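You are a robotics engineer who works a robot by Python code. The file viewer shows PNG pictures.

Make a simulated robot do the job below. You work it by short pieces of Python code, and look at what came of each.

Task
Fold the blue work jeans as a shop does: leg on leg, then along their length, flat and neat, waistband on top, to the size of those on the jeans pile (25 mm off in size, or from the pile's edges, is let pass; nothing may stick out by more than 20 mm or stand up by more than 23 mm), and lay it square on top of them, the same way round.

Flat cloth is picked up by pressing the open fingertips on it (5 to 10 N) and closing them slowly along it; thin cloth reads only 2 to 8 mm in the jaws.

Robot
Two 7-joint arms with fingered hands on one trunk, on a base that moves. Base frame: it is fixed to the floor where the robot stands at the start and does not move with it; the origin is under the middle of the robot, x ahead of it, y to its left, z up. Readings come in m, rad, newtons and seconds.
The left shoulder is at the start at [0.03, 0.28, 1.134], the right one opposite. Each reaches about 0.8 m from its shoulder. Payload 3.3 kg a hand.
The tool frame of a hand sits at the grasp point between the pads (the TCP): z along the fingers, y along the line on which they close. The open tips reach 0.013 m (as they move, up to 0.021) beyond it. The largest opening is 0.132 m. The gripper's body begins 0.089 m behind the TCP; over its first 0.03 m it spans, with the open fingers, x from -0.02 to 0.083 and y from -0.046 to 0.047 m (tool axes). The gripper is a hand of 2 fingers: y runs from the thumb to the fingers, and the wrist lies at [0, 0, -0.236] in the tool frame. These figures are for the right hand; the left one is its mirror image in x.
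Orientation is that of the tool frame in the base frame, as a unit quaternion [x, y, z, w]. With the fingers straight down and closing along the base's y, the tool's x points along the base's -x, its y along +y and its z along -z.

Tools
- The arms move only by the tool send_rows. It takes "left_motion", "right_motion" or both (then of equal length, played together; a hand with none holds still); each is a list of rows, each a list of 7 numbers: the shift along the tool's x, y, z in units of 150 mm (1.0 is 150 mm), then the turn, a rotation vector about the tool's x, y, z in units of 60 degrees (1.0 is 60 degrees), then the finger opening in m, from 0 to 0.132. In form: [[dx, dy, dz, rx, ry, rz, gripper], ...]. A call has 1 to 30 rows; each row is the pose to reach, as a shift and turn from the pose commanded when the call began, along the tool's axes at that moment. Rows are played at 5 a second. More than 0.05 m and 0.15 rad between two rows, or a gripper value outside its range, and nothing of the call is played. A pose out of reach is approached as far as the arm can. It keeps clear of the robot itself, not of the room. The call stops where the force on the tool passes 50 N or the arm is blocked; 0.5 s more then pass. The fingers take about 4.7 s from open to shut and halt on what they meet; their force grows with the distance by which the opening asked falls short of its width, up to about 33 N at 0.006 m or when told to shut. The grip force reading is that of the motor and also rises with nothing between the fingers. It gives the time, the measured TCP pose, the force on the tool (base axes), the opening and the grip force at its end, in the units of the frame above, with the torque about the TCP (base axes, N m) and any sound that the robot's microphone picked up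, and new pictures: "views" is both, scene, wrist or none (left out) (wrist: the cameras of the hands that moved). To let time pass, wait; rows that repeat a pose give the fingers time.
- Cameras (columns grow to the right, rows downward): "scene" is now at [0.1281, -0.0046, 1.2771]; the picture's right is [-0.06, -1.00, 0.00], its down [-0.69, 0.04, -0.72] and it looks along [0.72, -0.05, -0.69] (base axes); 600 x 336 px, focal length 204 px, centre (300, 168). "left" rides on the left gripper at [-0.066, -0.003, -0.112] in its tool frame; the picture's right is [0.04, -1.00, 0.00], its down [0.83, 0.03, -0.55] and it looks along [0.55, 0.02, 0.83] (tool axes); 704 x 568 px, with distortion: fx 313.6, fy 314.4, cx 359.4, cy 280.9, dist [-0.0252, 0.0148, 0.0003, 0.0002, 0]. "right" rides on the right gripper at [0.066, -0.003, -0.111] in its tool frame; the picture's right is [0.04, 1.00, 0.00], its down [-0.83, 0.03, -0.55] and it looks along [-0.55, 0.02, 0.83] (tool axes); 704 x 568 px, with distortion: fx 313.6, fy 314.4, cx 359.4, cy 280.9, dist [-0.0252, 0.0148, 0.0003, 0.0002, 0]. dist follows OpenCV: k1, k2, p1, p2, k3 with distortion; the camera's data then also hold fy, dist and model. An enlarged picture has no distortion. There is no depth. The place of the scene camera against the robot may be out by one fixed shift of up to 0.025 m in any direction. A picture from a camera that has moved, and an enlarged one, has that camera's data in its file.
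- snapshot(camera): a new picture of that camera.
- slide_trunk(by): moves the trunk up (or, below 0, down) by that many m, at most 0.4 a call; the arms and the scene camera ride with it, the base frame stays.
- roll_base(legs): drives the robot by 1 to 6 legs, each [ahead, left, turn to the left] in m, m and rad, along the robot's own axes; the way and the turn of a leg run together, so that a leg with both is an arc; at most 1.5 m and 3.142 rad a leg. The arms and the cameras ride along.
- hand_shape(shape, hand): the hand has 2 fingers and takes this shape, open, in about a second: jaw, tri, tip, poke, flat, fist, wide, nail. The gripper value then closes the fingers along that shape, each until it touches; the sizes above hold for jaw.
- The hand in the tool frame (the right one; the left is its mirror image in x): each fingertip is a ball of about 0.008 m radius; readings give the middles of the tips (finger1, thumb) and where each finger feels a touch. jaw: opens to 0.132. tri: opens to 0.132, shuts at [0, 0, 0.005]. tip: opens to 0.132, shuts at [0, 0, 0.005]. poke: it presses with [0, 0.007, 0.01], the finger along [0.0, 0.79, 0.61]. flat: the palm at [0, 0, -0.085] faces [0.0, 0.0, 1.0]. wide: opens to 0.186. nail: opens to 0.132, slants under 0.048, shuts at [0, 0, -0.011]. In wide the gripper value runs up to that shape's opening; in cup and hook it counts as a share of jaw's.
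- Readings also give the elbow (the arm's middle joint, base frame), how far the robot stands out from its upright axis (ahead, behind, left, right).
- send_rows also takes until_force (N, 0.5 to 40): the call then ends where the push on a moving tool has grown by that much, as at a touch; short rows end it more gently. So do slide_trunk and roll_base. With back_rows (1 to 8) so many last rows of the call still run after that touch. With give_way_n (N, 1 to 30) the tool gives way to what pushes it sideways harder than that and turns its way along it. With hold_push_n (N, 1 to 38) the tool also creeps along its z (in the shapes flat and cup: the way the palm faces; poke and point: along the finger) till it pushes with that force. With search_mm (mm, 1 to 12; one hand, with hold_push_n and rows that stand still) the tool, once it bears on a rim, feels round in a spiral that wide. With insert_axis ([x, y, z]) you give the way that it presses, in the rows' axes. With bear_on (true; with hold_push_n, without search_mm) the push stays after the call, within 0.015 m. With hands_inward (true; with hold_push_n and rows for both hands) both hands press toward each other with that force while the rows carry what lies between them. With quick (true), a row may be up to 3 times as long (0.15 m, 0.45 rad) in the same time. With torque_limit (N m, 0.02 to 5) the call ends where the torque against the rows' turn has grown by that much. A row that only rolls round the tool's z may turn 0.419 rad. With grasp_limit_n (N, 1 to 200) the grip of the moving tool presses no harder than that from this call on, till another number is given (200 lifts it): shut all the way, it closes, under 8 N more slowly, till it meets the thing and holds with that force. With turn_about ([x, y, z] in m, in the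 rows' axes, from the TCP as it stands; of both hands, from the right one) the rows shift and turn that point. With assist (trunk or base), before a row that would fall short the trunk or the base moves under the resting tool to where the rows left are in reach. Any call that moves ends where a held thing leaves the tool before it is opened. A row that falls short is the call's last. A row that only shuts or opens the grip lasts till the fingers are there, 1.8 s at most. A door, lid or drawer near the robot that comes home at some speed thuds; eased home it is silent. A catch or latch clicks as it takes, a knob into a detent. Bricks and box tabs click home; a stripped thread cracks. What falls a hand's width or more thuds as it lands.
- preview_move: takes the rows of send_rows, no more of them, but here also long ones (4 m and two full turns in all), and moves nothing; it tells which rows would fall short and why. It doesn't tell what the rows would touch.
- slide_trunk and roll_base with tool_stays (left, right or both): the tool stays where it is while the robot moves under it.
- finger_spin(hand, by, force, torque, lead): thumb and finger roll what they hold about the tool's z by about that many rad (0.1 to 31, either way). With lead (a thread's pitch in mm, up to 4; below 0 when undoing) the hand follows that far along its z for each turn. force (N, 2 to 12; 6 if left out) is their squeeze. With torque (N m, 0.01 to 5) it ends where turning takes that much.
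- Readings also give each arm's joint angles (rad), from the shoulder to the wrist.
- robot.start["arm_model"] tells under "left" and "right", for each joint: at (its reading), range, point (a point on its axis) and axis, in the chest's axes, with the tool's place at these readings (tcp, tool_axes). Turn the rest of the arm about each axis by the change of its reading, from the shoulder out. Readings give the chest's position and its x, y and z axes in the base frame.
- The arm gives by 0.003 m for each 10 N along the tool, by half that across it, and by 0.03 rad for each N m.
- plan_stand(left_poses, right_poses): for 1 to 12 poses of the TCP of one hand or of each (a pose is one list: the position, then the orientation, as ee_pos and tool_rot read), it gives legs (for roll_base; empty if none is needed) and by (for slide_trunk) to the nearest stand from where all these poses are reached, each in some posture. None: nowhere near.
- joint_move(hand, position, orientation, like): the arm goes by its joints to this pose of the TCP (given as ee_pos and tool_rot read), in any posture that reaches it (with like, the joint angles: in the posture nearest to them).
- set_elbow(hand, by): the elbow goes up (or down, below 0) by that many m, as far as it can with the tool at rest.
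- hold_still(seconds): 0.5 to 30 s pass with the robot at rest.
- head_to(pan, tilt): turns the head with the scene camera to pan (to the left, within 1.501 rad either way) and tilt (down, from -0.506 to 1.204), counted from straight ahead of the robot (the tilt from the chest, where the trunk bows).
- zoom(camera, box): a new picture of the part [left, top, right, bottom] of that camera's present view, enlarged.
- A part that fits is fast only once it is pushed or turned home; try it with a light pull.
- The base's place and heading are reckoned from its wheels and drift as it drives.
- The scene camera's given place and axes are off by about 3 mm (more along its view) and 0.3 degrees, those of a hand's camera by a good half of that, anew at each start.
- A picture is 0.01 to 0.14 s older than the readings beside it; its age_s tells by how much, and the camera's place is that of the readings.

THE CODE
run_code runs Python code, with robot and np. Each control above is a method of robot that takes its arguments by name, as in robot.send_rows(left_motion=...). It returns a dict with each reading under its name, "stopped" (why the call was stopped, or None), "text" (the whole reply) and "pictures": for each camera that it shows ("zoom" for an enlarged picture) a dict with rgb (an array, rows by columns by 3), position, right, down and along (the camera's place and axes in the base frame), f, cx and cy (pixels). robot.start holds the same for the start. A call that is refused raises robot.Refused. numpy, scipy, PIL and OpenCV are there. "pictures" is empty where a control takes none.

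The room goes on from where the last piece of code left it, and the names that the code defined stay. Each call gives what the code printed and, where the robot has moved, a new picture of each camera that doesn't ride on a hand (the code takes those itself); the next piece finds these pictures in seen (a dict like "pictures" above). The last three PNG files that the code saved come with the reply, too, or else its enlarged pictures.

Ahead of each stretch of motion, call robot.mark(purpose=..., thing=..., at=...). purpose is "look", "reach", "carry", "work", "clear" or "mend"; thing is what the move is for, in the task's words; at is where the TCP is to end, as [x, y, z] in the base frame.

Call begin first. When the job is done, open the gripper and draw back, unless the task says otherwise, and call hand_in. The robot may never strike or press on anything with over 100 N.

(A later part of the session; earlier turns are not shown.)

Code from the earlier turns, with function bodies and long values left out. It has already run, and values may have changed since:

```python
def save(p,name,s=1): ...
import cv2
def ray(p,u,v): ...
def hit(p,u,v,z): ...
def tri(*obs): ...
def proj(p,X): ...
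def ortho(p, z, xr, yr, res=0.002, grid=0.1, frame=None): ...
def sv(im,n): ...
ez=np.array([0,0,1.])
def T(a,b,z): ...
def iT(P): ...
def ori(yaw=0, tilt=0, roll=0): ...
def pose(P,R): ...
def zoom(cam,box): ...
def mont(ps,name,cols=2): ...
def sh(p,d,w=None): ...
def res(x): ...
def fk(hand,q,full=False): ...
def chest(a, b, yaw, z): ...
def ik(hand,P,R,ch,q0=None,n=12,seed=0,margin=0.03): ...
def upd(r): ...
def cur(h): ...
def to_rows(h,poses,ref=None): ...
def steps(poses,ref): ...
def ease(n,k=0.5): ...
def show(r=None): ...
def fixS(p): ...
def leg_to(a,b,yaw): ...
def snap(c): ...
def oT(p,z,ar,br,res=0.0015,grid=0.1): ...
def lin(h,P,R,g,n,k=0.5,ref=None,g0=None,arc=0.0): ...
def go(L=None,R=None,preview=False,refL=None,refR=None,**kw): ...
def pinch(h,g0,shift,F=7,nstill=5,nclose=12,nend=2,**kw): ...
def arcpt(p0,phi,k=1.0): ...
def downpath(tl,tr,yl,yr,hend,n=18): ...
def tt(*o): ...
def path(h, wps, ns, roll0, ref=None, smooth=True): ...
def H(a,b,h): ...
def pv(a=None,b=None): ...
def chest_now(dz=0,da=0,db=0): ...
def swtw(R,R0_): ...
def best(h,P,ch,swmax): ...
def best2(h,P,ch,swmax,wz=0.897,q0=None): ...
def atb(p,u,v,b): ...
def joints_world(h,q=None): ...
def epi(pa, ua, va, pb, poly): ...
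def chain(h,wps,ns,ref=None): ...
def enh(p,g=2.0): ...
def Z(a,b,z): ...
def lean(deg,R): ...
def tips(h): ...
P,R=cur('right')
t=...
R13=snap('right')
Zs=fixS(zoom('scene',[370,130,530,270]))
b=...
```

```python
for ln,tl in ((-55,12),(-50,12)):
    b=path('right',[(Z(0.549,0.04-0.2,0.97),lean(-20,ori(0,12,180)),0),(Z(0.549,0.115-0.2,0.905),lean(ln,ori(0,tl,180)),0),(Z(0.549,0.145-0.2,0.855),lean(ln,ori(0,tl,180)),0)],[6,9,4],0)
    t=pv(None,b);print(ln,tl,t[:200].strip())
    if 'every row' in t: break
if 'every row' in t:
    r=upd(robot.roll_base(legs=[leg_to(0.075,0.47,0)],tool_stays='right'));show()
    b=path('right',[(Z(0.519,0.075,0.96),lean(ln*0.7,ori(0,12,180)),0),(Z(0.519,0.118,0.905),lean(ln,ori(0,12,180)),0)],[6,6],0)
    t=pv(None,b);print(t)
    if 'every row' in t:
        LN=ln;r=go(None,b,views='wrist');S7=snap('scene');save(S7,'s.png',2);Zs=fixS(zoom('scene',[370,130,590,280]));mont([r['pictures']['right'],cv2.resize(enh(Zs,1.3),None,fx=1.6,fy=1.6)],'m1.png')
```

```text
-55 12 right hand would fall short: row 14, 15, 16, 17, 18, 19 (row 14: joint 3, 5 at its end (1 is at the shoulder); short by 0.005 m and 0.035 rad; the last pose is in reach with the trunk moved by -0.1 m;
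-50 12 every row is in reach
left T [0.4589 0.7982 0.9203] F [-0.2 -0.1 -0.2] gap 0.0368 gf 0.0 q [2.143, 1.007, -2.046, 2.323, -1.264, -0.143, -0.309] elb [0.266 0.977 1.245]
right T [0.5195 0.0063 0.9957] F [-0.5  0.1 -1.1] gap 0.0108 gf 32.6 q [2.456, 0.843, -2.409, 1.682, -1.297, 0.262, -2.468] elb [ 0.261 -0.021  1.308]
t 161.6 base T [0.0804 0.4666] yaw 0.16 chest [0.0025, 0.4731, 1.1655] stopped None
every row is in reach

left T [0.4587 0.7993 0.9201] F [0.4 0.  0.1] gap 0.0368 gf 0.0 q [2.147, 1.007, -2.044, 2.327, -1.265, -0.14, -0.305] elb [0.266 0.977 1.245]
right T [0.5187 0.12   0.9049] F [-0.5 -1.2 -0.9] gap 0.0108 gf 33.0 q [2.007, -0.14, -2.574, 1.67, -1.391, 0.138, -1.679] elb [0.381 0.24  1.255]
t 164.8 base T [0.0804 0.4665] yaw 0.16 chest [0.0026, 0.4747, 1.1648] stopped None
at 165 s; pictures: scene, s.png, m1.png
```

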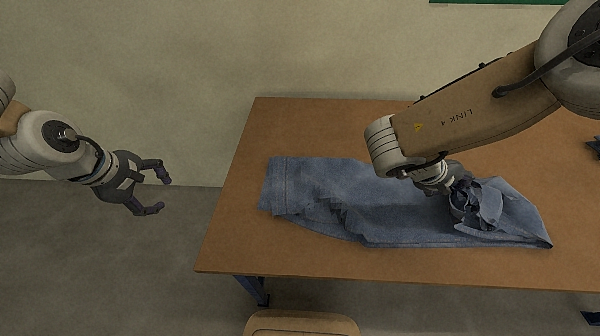

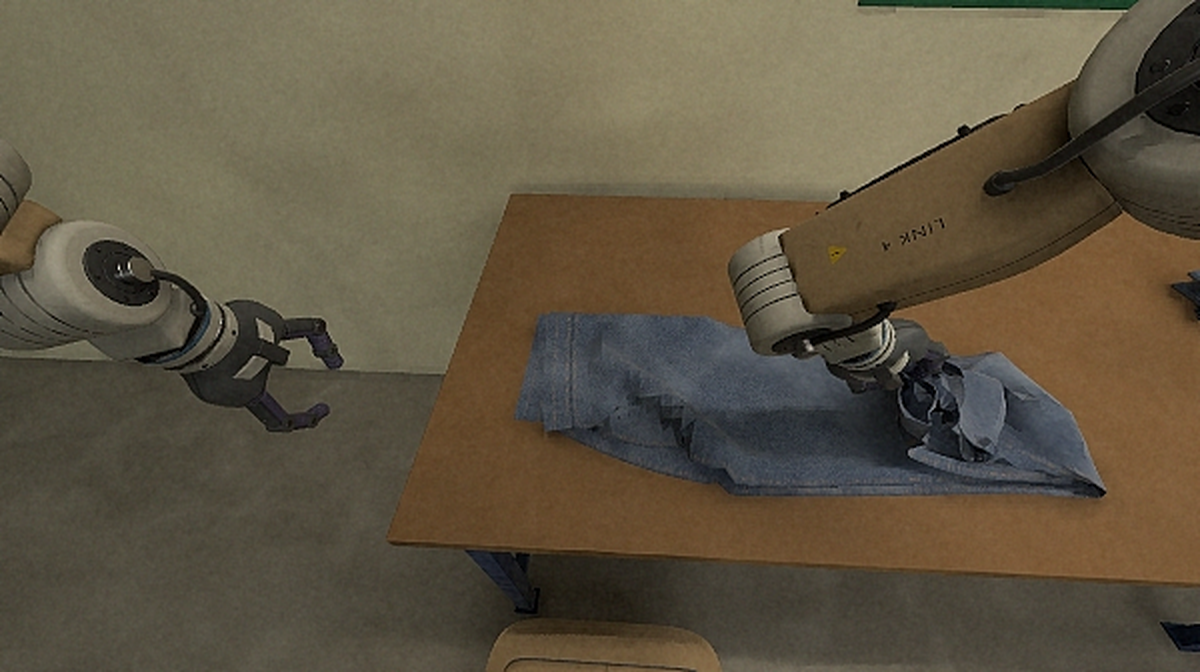

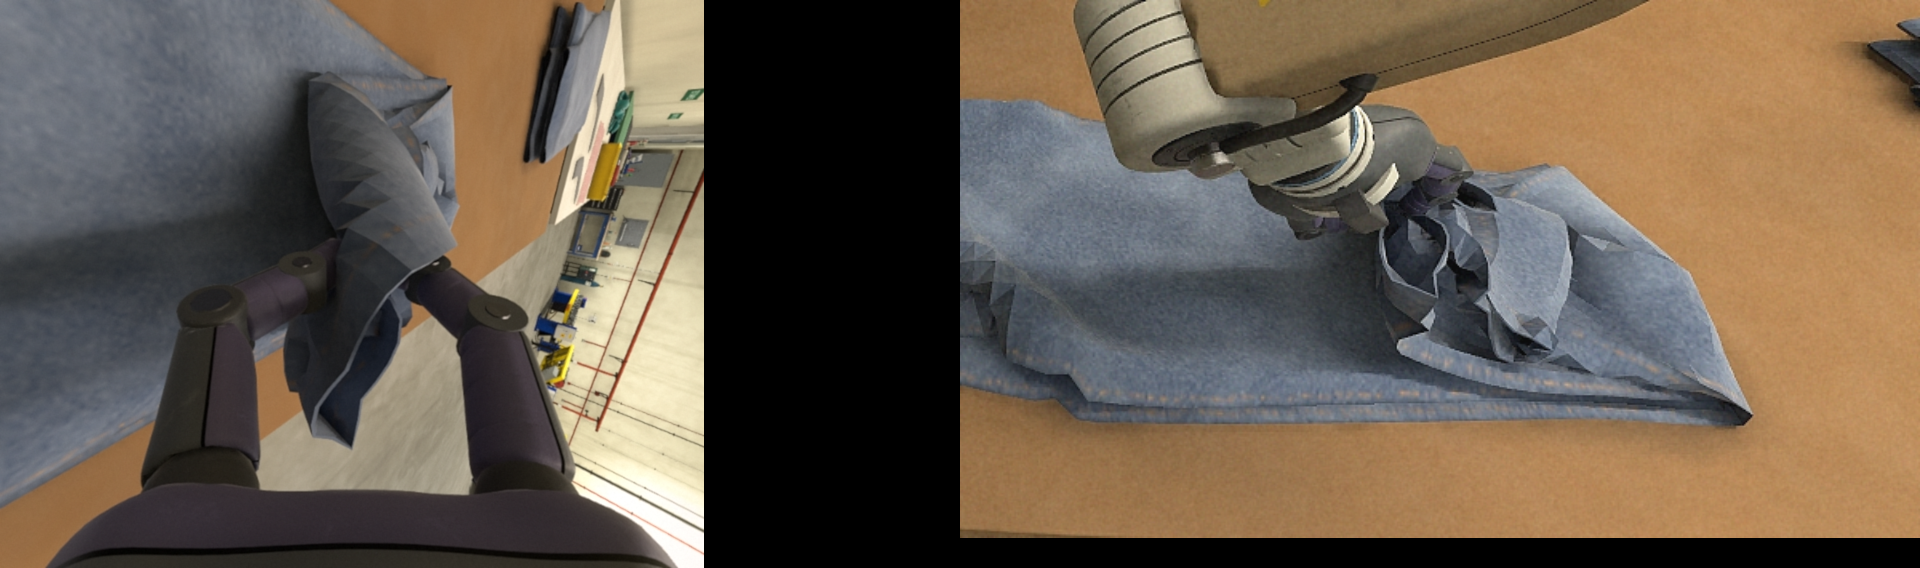

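```python
sv(oT(S7,0.815,(0.3,0.8),(-0.3,0.75),0.0009,0.05),'o0.png')
R13=snap('right');Q=zoom('right',[270,50,500,460]);Zs=fixS(zoom('scene',[440,165,560,255]));mont([Q,cv2.resize(enh(Zs,1.4),None,fx=1.6,fy=1.6)],'m1.png')
```

```text
at 165 s; pictures: o0.png, m1.png
```

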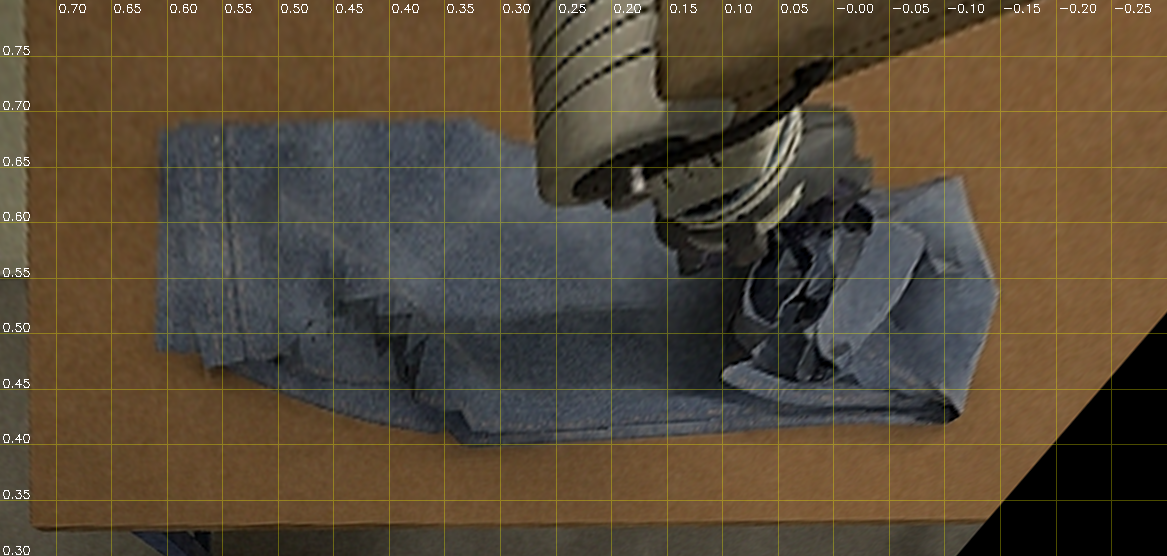

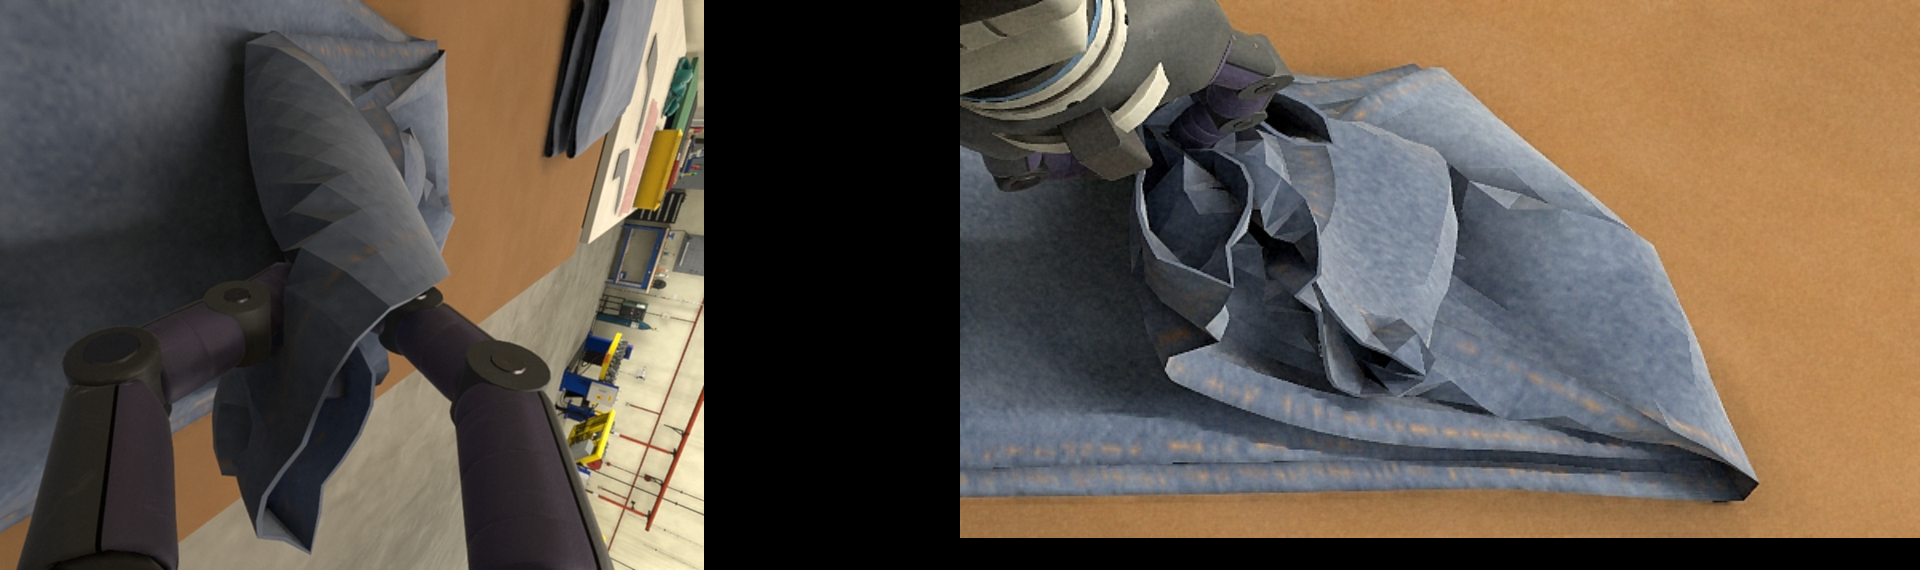

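```python
Rl=lean(LN,ori(0,12,180))
b=path('right',[(Z(0.522,0.152,0.858),Rl,0),(Z(0.522,0.155,0.858),Rl,0.03),(Z(0.522,0.21,0.875),lean(-40,ori(0,12,180)),0.04),(Z(0.50,0.15,0.99),lean(-15,ori(0,12,180)),0.05)],[5,5,4,7],0)
t=pv(None,b);print(t)
if 'every row' in t:
    robot.mark(purpose='clear',thing='hems of the jeans',at=list(map(float,Z(0.50,0.15,0.99))))
    r=go(None,b,views='wrist');S7=snap('scene');save(S7,'s.png',2);Zs=fixS(zoom('scene',[400,150,580,270]));mont([r['pictures']['right'],cv2.resize(enh(Zs,1.3),None,fx=1.6,fy=1.6)],'m1.png')
```

```text
every row is in reach

left T [0.4587 0.7987 0.9202] F [ 0.2  0.  -0.3] gap 0.0368 gf 0.0 q [2.142, 1.007, -2.047, 2.321, -1.262, -0.147, -0.311] elb [0.266 0.977 1.246]
right T [0.5006 0.1484 0.9908] F [-0.3 -0.1 -0.1] gap 0.0488 gf 0.0 q [2.395, 0.464, -2.264, 1.955, -1.265, 0.274, -1.871] elb [0.312 0.073 1.346]
t 170.4 base T [0.0804 0.4665] yaw 0.16 chest [0.0021, 0.4736, 1.1665] stopped None
at 170 s; pictures: scene, s.png, m1.png
```

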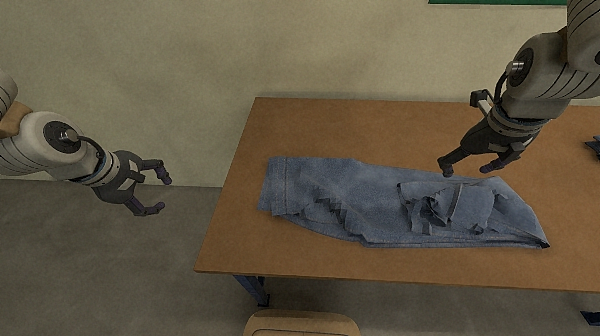

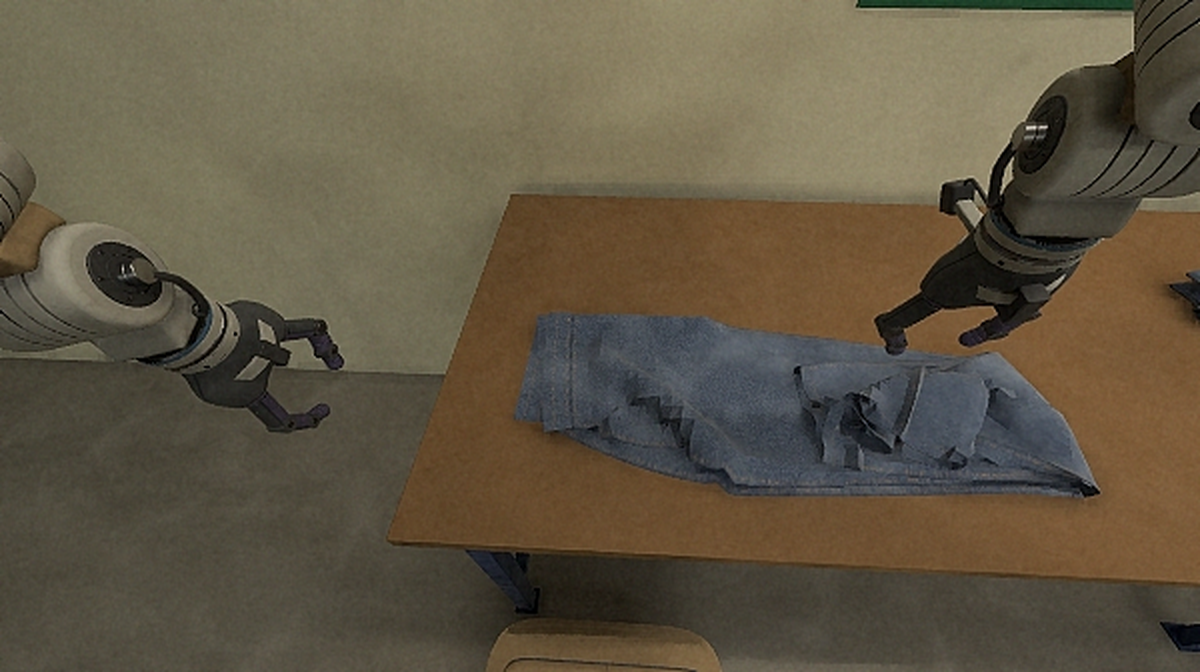

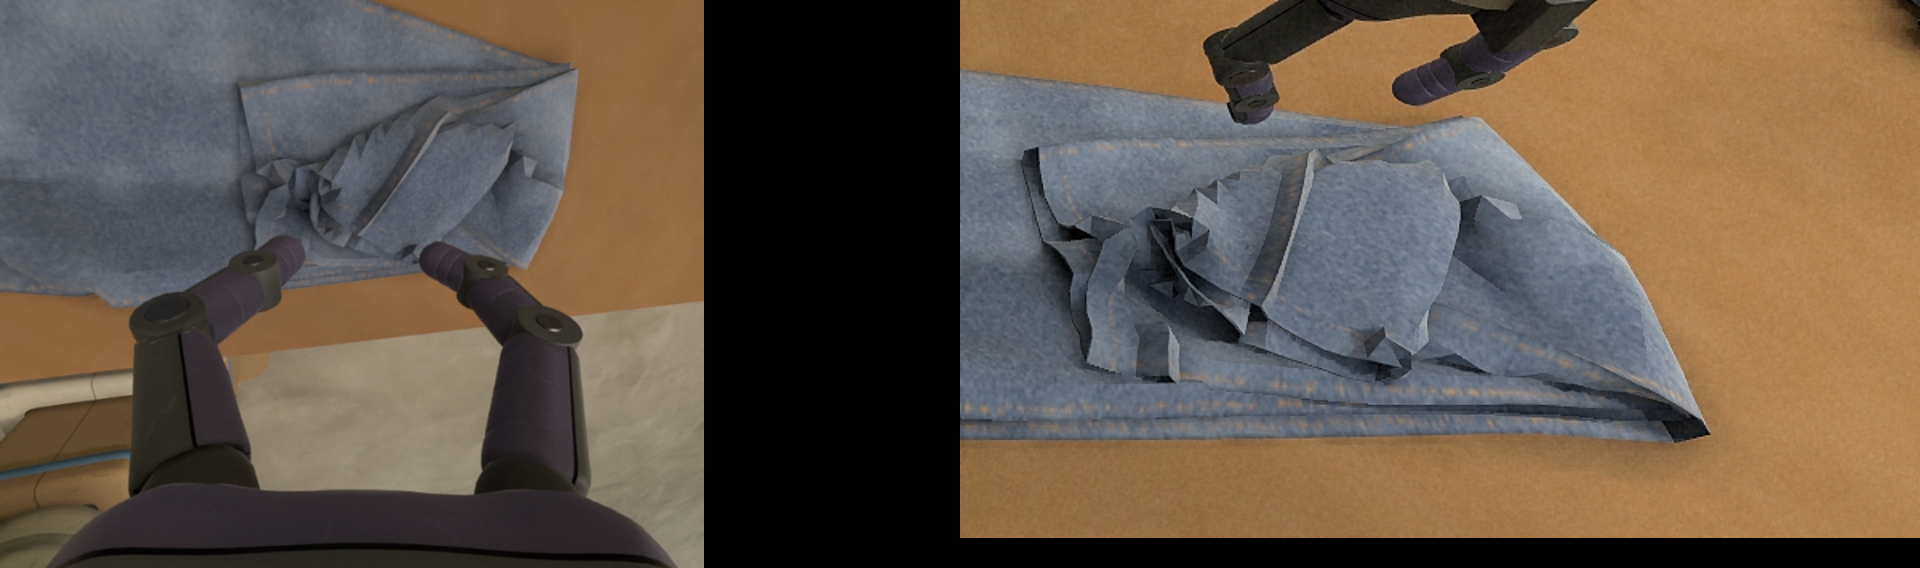

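```python
R14=snap('right');Q=zoom('right',[230,50,460,290]);Q2=zoom('right',[380,50,600,290]);Zs=fixS(zoom('scene',[395,170,505,240]))
mont([enh(Q,1.5),enh(Q2,1.5)],'m1.png');sv(cv2.resize(enh(Zs,1.5),None,fx=2.2,fy=2.2,interpolation=cv2.INTER_CUBIC),'m2.png')
sv(oT(R14,0.825,(0.38,0.70),(-0.18,0.26),0.0004,0.02),'o1.png')
```

```text
at 170 s; pictures: m1.png, m2.png, o1.png
```

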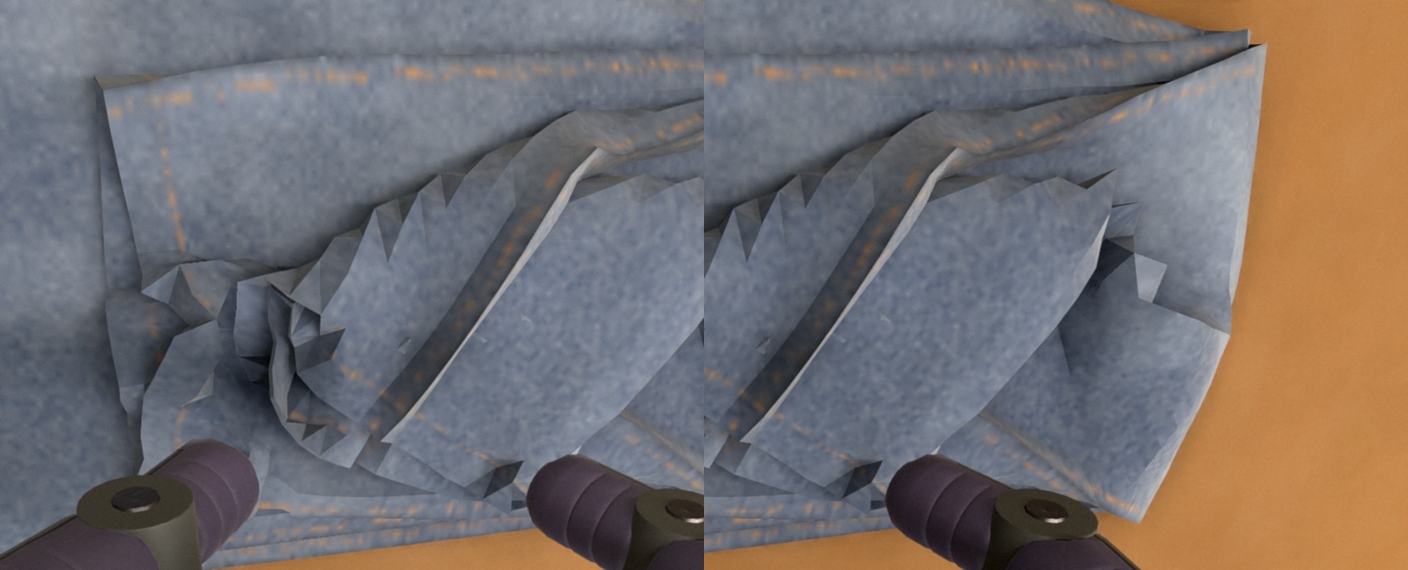

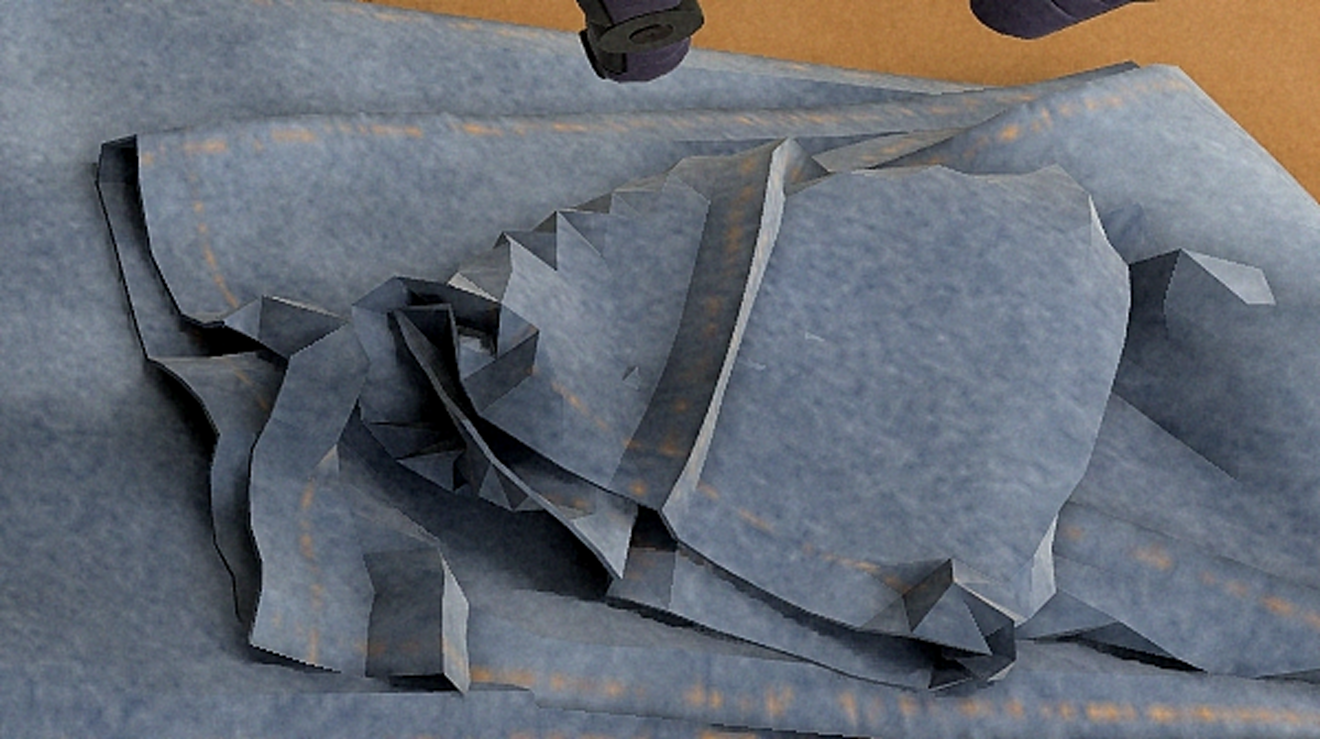

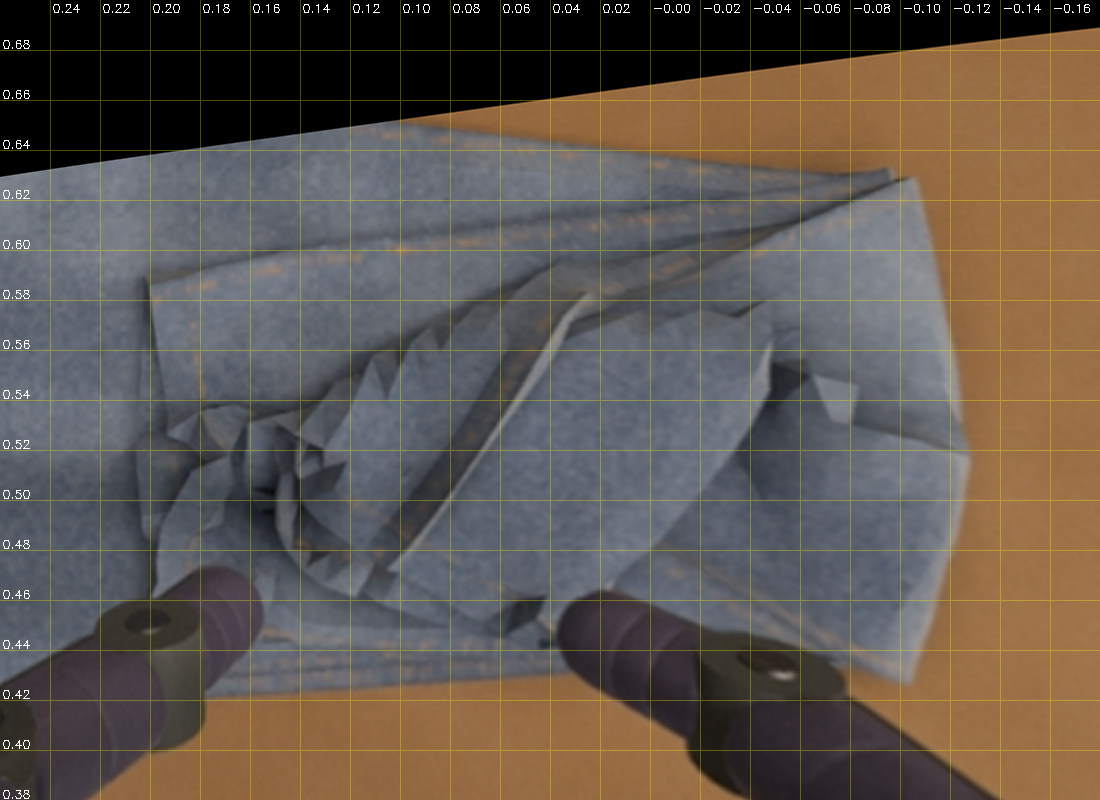

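```python
k=2.2
for nm,s_,q_ in (('inseam corner',(665,510),(Q,384,441)),('band top',(783,142),(Q,597,150)),('pyramid',(950,560),(Q,521,460)),('under corner',(620,578),(Q,350,467)),('inner far corner',(138,137),(Q,105,88)),('fold peak',(0,0),None),('right bound',(1058,167),(Q2,412,170)),('spike',(507,234),(Q,375,209)),('pinch',(393,310),(Q,268,283))):
    if q_ is None: continue
    print(nm,end=' ');tt((Zs,s_[0]/k,s_[1]/k),q_)
Zs3=fixS(zoom('scene',[480,170,570,255]));save(Zs3,'m1.png',2)
```

```text
inseam corner [0.4761 0.1093 0.8342] [0.0028 0.0028]
band top [0.5805 0.0412 0.8468] [0.0033 0.0033]
pyramid [0.4665 0.0498 0.8354] [0.0019 0.0019]
under corner [0.463  0.12   0.8239] [0.0026 0.0026]
inner far corner [0.5885 0.2015 0.8253] [0.0023 0.0023]
right bound [ 0.5782 -0.028   0.8451] [0.0022 0.0022]
spike [0.5583 0.1144 0.8299] [0.0022 0.0022]
pinch [0.5325 0.1524 0.8294] [0.0024 0.0024]
at 170 s; pictures: m1.png
```

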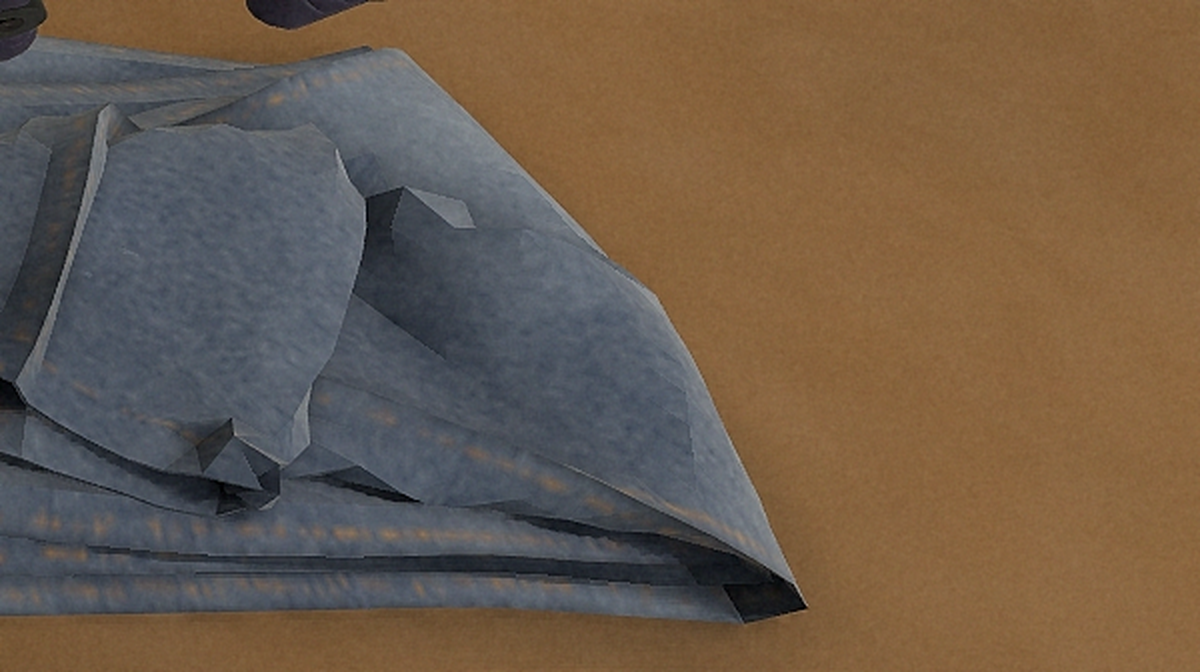

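```python
OS=ori(-33,0,180);GS=Z(0.494,0.098,0.837)
b=path('right',[(GS+0.03*ez,OS,0.028)],[9],0)
full=b+path('right',[(GS,OS,0.028),(Z(0.53,0.14,0.90),ori(-60,0,180),0),(Z(0.595,0.168,0.845),ori(-88,0,180),0)],[3,7,7],0,ref=b[-1][:2])
t=pv(None,full);print(t)
if 'every row' in t:
    robot.mark(purpose='mend',thing='spread the rolled hem of the outer leg',at=list(map(float,GS)))
    r=go(None,b,views='wrist');R15=r['pictures']['right'];Q=zoom('right',[230,120,490,330]);Zs=fixS(zoom('scene',[395,170,505,240]));mont([R15,enh(Q,1.5),enh(Zs,1.5)],'m1.png')
```

```text
every row is in reach

left T [0.4587 0.7984 0.9203] F [ 0.1 -0.1 -0.1] gap 0.0368 gf 0.0 q [2.142, 1.009, -2.047, 2.323, -1.262, -0.147, -0.309] elb [0.266 0.977 1.246]
right T [0.4938 0.0986 0.8667] F [-0.3  0.1  0.1] gap 0.0276 gf 0.1 q [2.007, 0.764, -2.217, 1.679, -1.182, 0.243, -1.688] elb [ 3.23e-01 -1.00e-03  1.24e+00]
t 173.5 base T [0.0804 0.4665] yaw 0.16 chest [0.0025, 0.4733, 1.1664] stopped None
at 174 s; pictures: scene, m1.png
```

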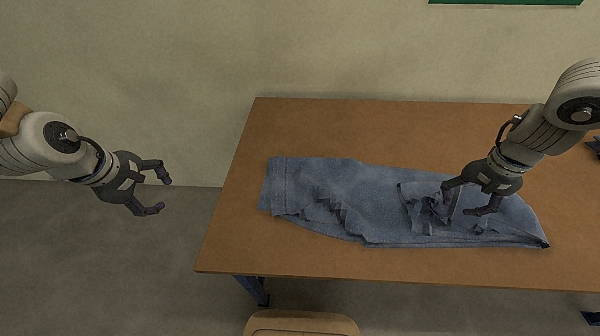

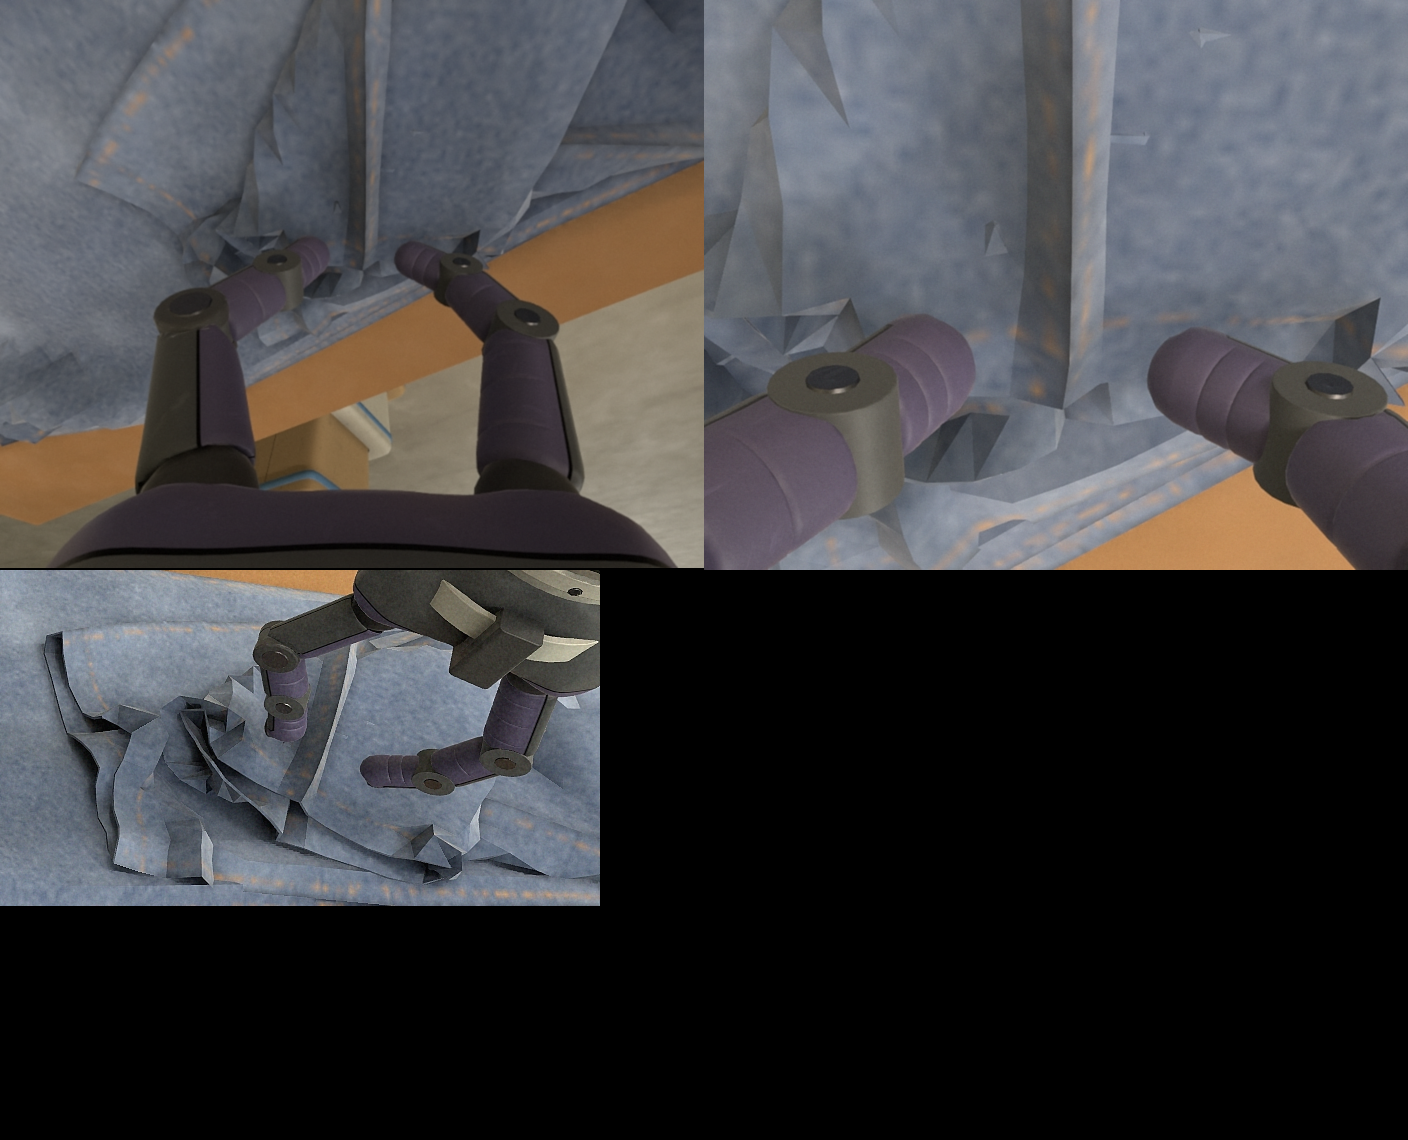

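```python
show()
```

```text
left T [0.4587 0.7984 0.9203] F [ 0.1 -0.1 -0.1] gap 0.0368 gf 0.0 q [2.142, 1.009, -2.047, 2.323, -1.262, -0.147, -0.309] elb [0.266 0.977 1.246]
right T [0.4938 0.0986 0.8667] F [-0.3  0.1  0.1] gap 0.0276 gf 0.1 q [2.007, 0.764, -2.217, 1.679, -1.182, 0.243, -1.688] elb [ 3.23e-01 -1.00e-03  1.24e+00]
t 173.5 base T [0.0804 0.4665] yaw 0.16 chest [0.0025, 0.4733, 1.1664] stopped None
at 174 s; pictures: none, as the robot has not moved
```

```python
pS=snap('scene');pR=snap('right');pL=snap('left')
save(pS,'s.png',2);save(pR,'r.png',1.5)
z=fixS(zoom('scene',[300,60,560,230]));save(z,'z.png')
print(tips('right'))
```

```text
[[0.4828 0.0802 0.8623]
 [0.5069 0.1174 0.8612]]
at 174 s; pictures: s.png, r.png, z.png
```

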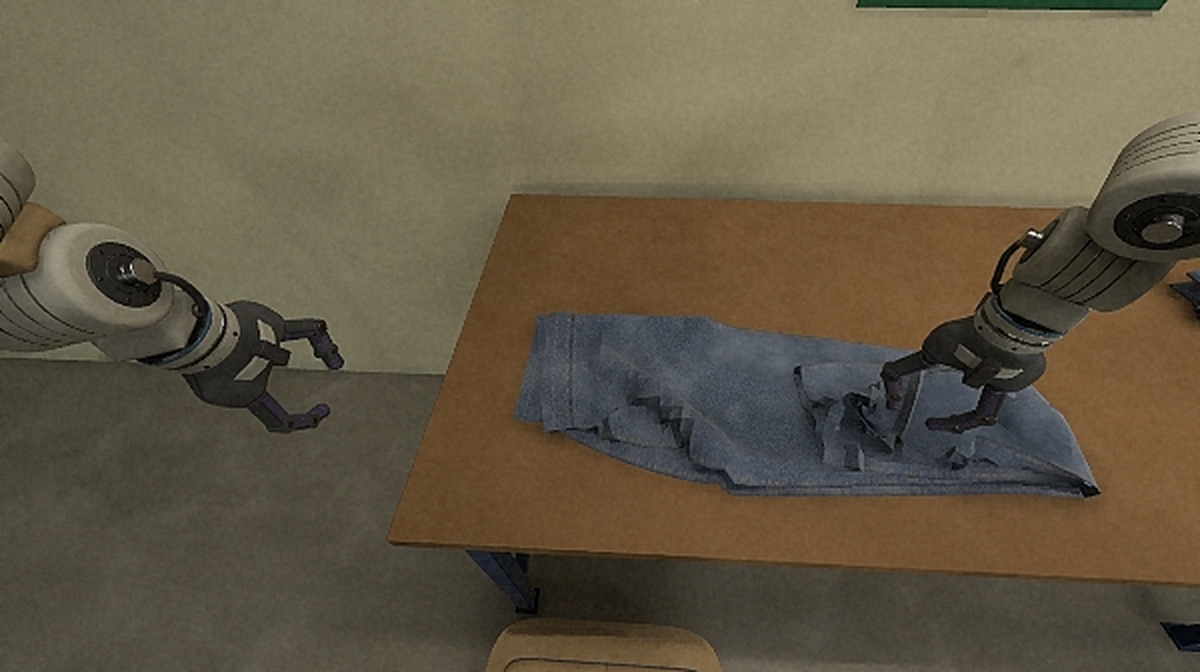

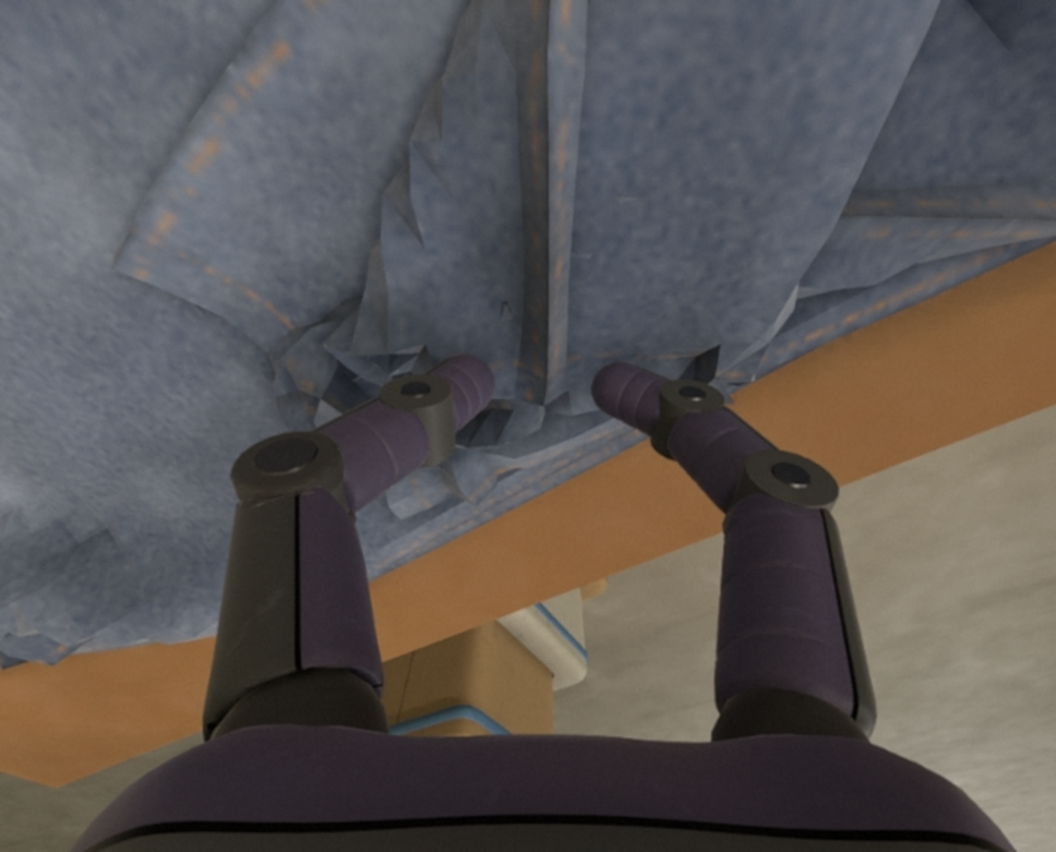

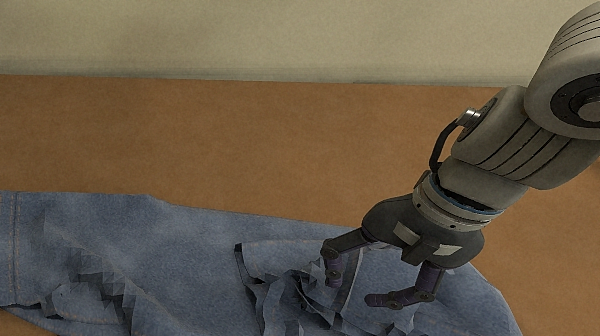

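```python
robot.mark(purpose='mend',thing="the outer leg's rolled hem",at=list(map(float,Z(0.494,0.098,0.837))))
OS=ori(-33,0,180);GS=Z(0.494,0.098,0.837)
ps=lin('right',GS,OS,0.028,5)+[(GS,OS,g) for g in (0.02,0.012,0.0,0.0,0.0)]
print(pv(None,ps))
r=go(R=ps,views='wrist')
pR=r['pictures']['right'];save(pR,'r.png',1.5);print(tips('right'))
```

```text
every row is in reach

left T [0.4587 0.7984 0.9203] F [ 0.1 -0.2 -0.1] gap 0.0368 gf 0.1 q [2.142, 1.009, -2.047, 2.323, -1.262, -0.147, -0.309] elb [0.266 0.977 1.246]
right T [0.4935 0.0985 0.8372] F [0.  0.2 0.3] gap 0.0143 gf 33.0 q [1.894, 0.775, -2.157, 1.644, -1.175, 0.175, -1.723] elb [ 0.328 -0.003  1.216]
t 176.2 base T [0.0804 0.4665] yaw 0.16 chest [0.0025, 0.4733, 1.1664] stopped None
[[0.4915 0.094  0.8375]
 [0.4988 0.1071 0.8347]]
at 176 s; pictures: scene, r.png
```

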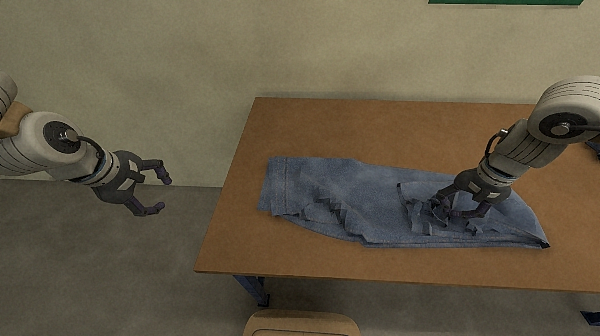

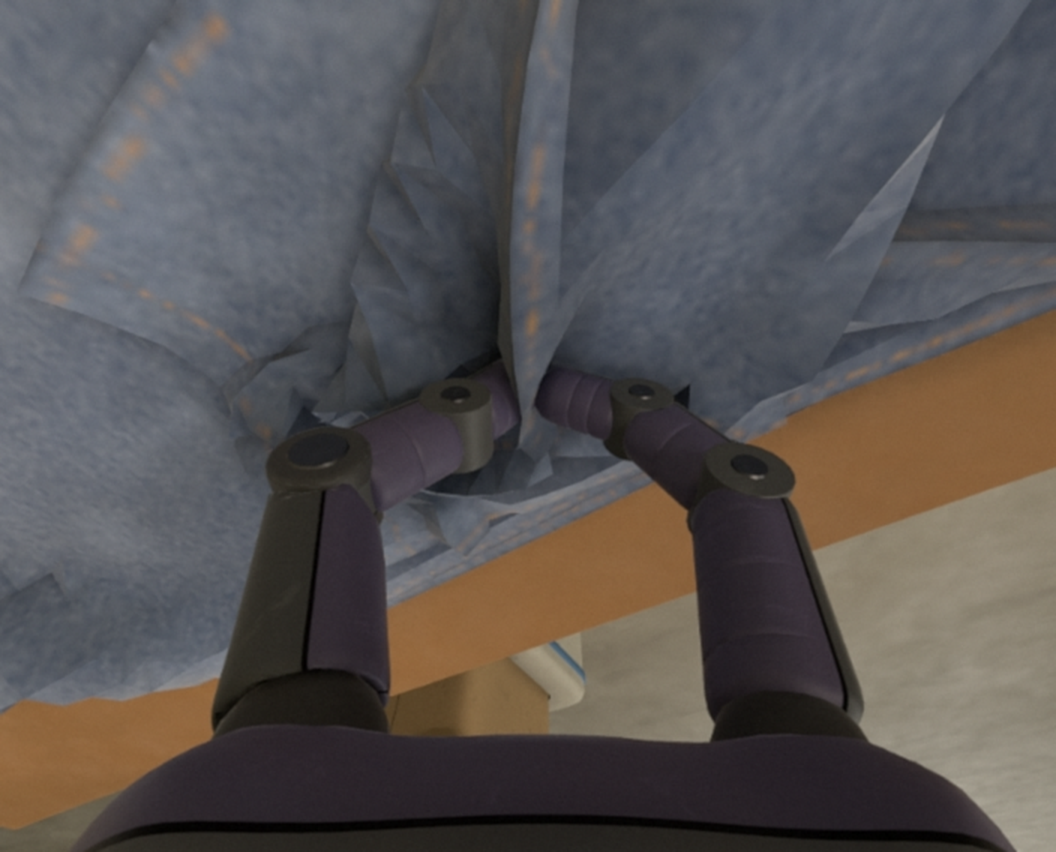

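```python
robot.mark(purpose='mend',thing="the outer leg's rolled hem",at=list(map(float,Z(0.595,0.168,0.85))))
ps=path('right',[(Z(0.53,0.14,0.90),ori(-60,0,180),0),(Z(0.592,0.166,0.868),ori(-88,0,180),0)],[7,7],0)
print(pv(None,ps),steps(ps,cur('right')))
r=go(R=ps,views='wrist')
pR=r['pictures']['right'];save(pR,'r.png',1.5);print(tips('right'))
z=fixS(zoom('scene',[370,150,560,260]));save(z,'z.png',2)
```

```text
every row is in reach
 (np.float64(0.014344416765481652), 0.08927870636999433)
left T [0.4587 0.7989 0.9202] F [ 0.1  0.2 -0.3] gap 0.0368 gf 0.2 q [2.147, 1.009, -2.046, 2.327, -1.265, -0.141, -0.305] elb [0.265 0.978 1.245]
right T [0.5924 0.1656 0.868 ] F [-0.5 -0.2  0. ] gap 0.0138 gf 33.2 q [1.819, 0.325, -2.128, 0.963, -1.272, 0.442, -0.958] elb [0.388 0.114 1.211]
t 180.3 base T [0.0804 0.4665] yaw 0.16 chest [0.003, 0.474, 1.1653] stopped None
[[0.5876 0.1647 0.8683]
 [0.6025 0.1662 0.8655]]
at 180 s; pictures: scene, r.png, z.png
```

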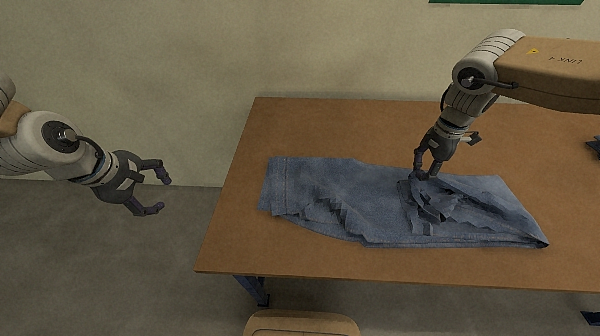

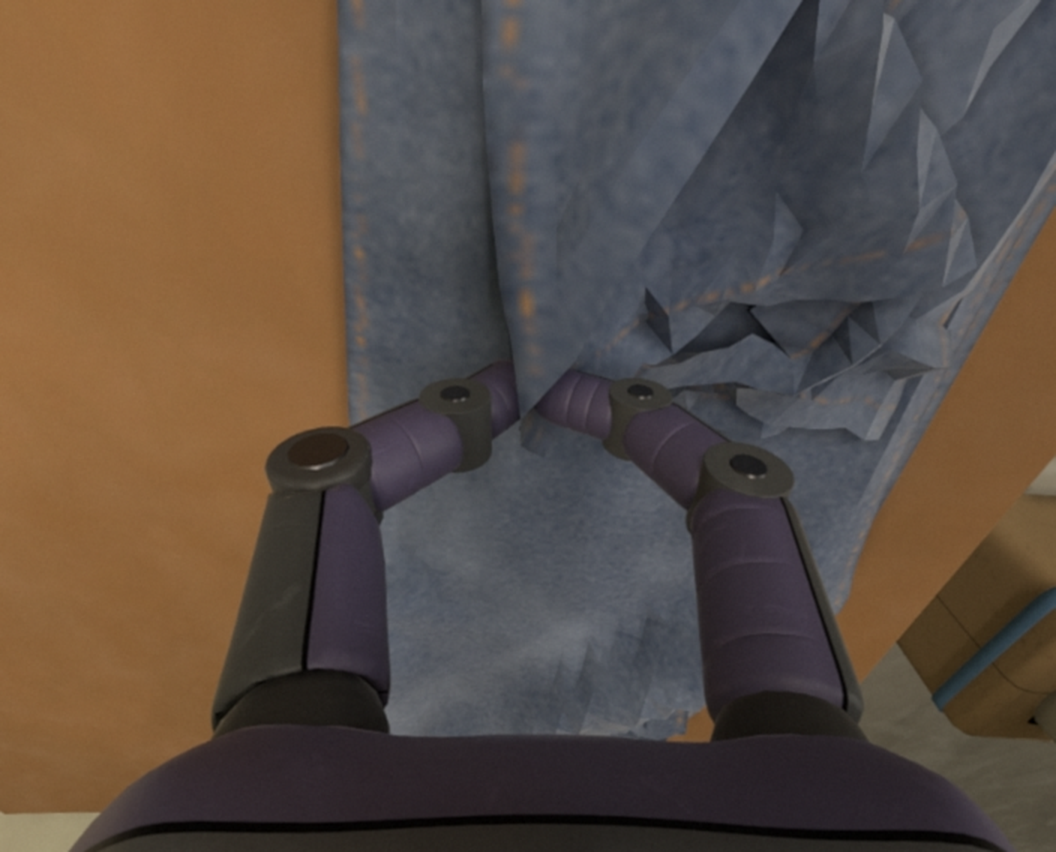

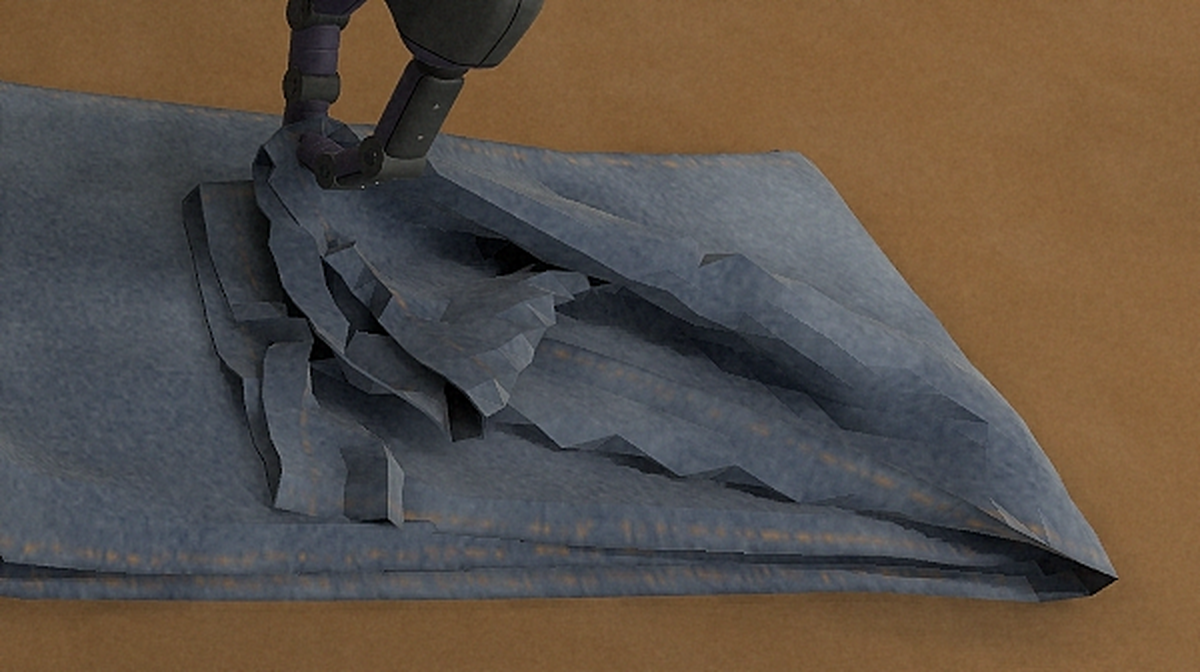

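```python
zS=fixS(zoom('scene',[395,175,495,240]));save(zS,'z.png',2)
zR=zoom('right',[380,100,704,361]);save(zR,'zr.png',1.7)
pL=snap('left');save(pL,'l.png')
print(zS['rgb'].shape,zR['rgb'].shape)
```

```text
(336, 600, 3) (570, 704, 3)
at 180 s; pictures: z.png, zr.png, l.png
```

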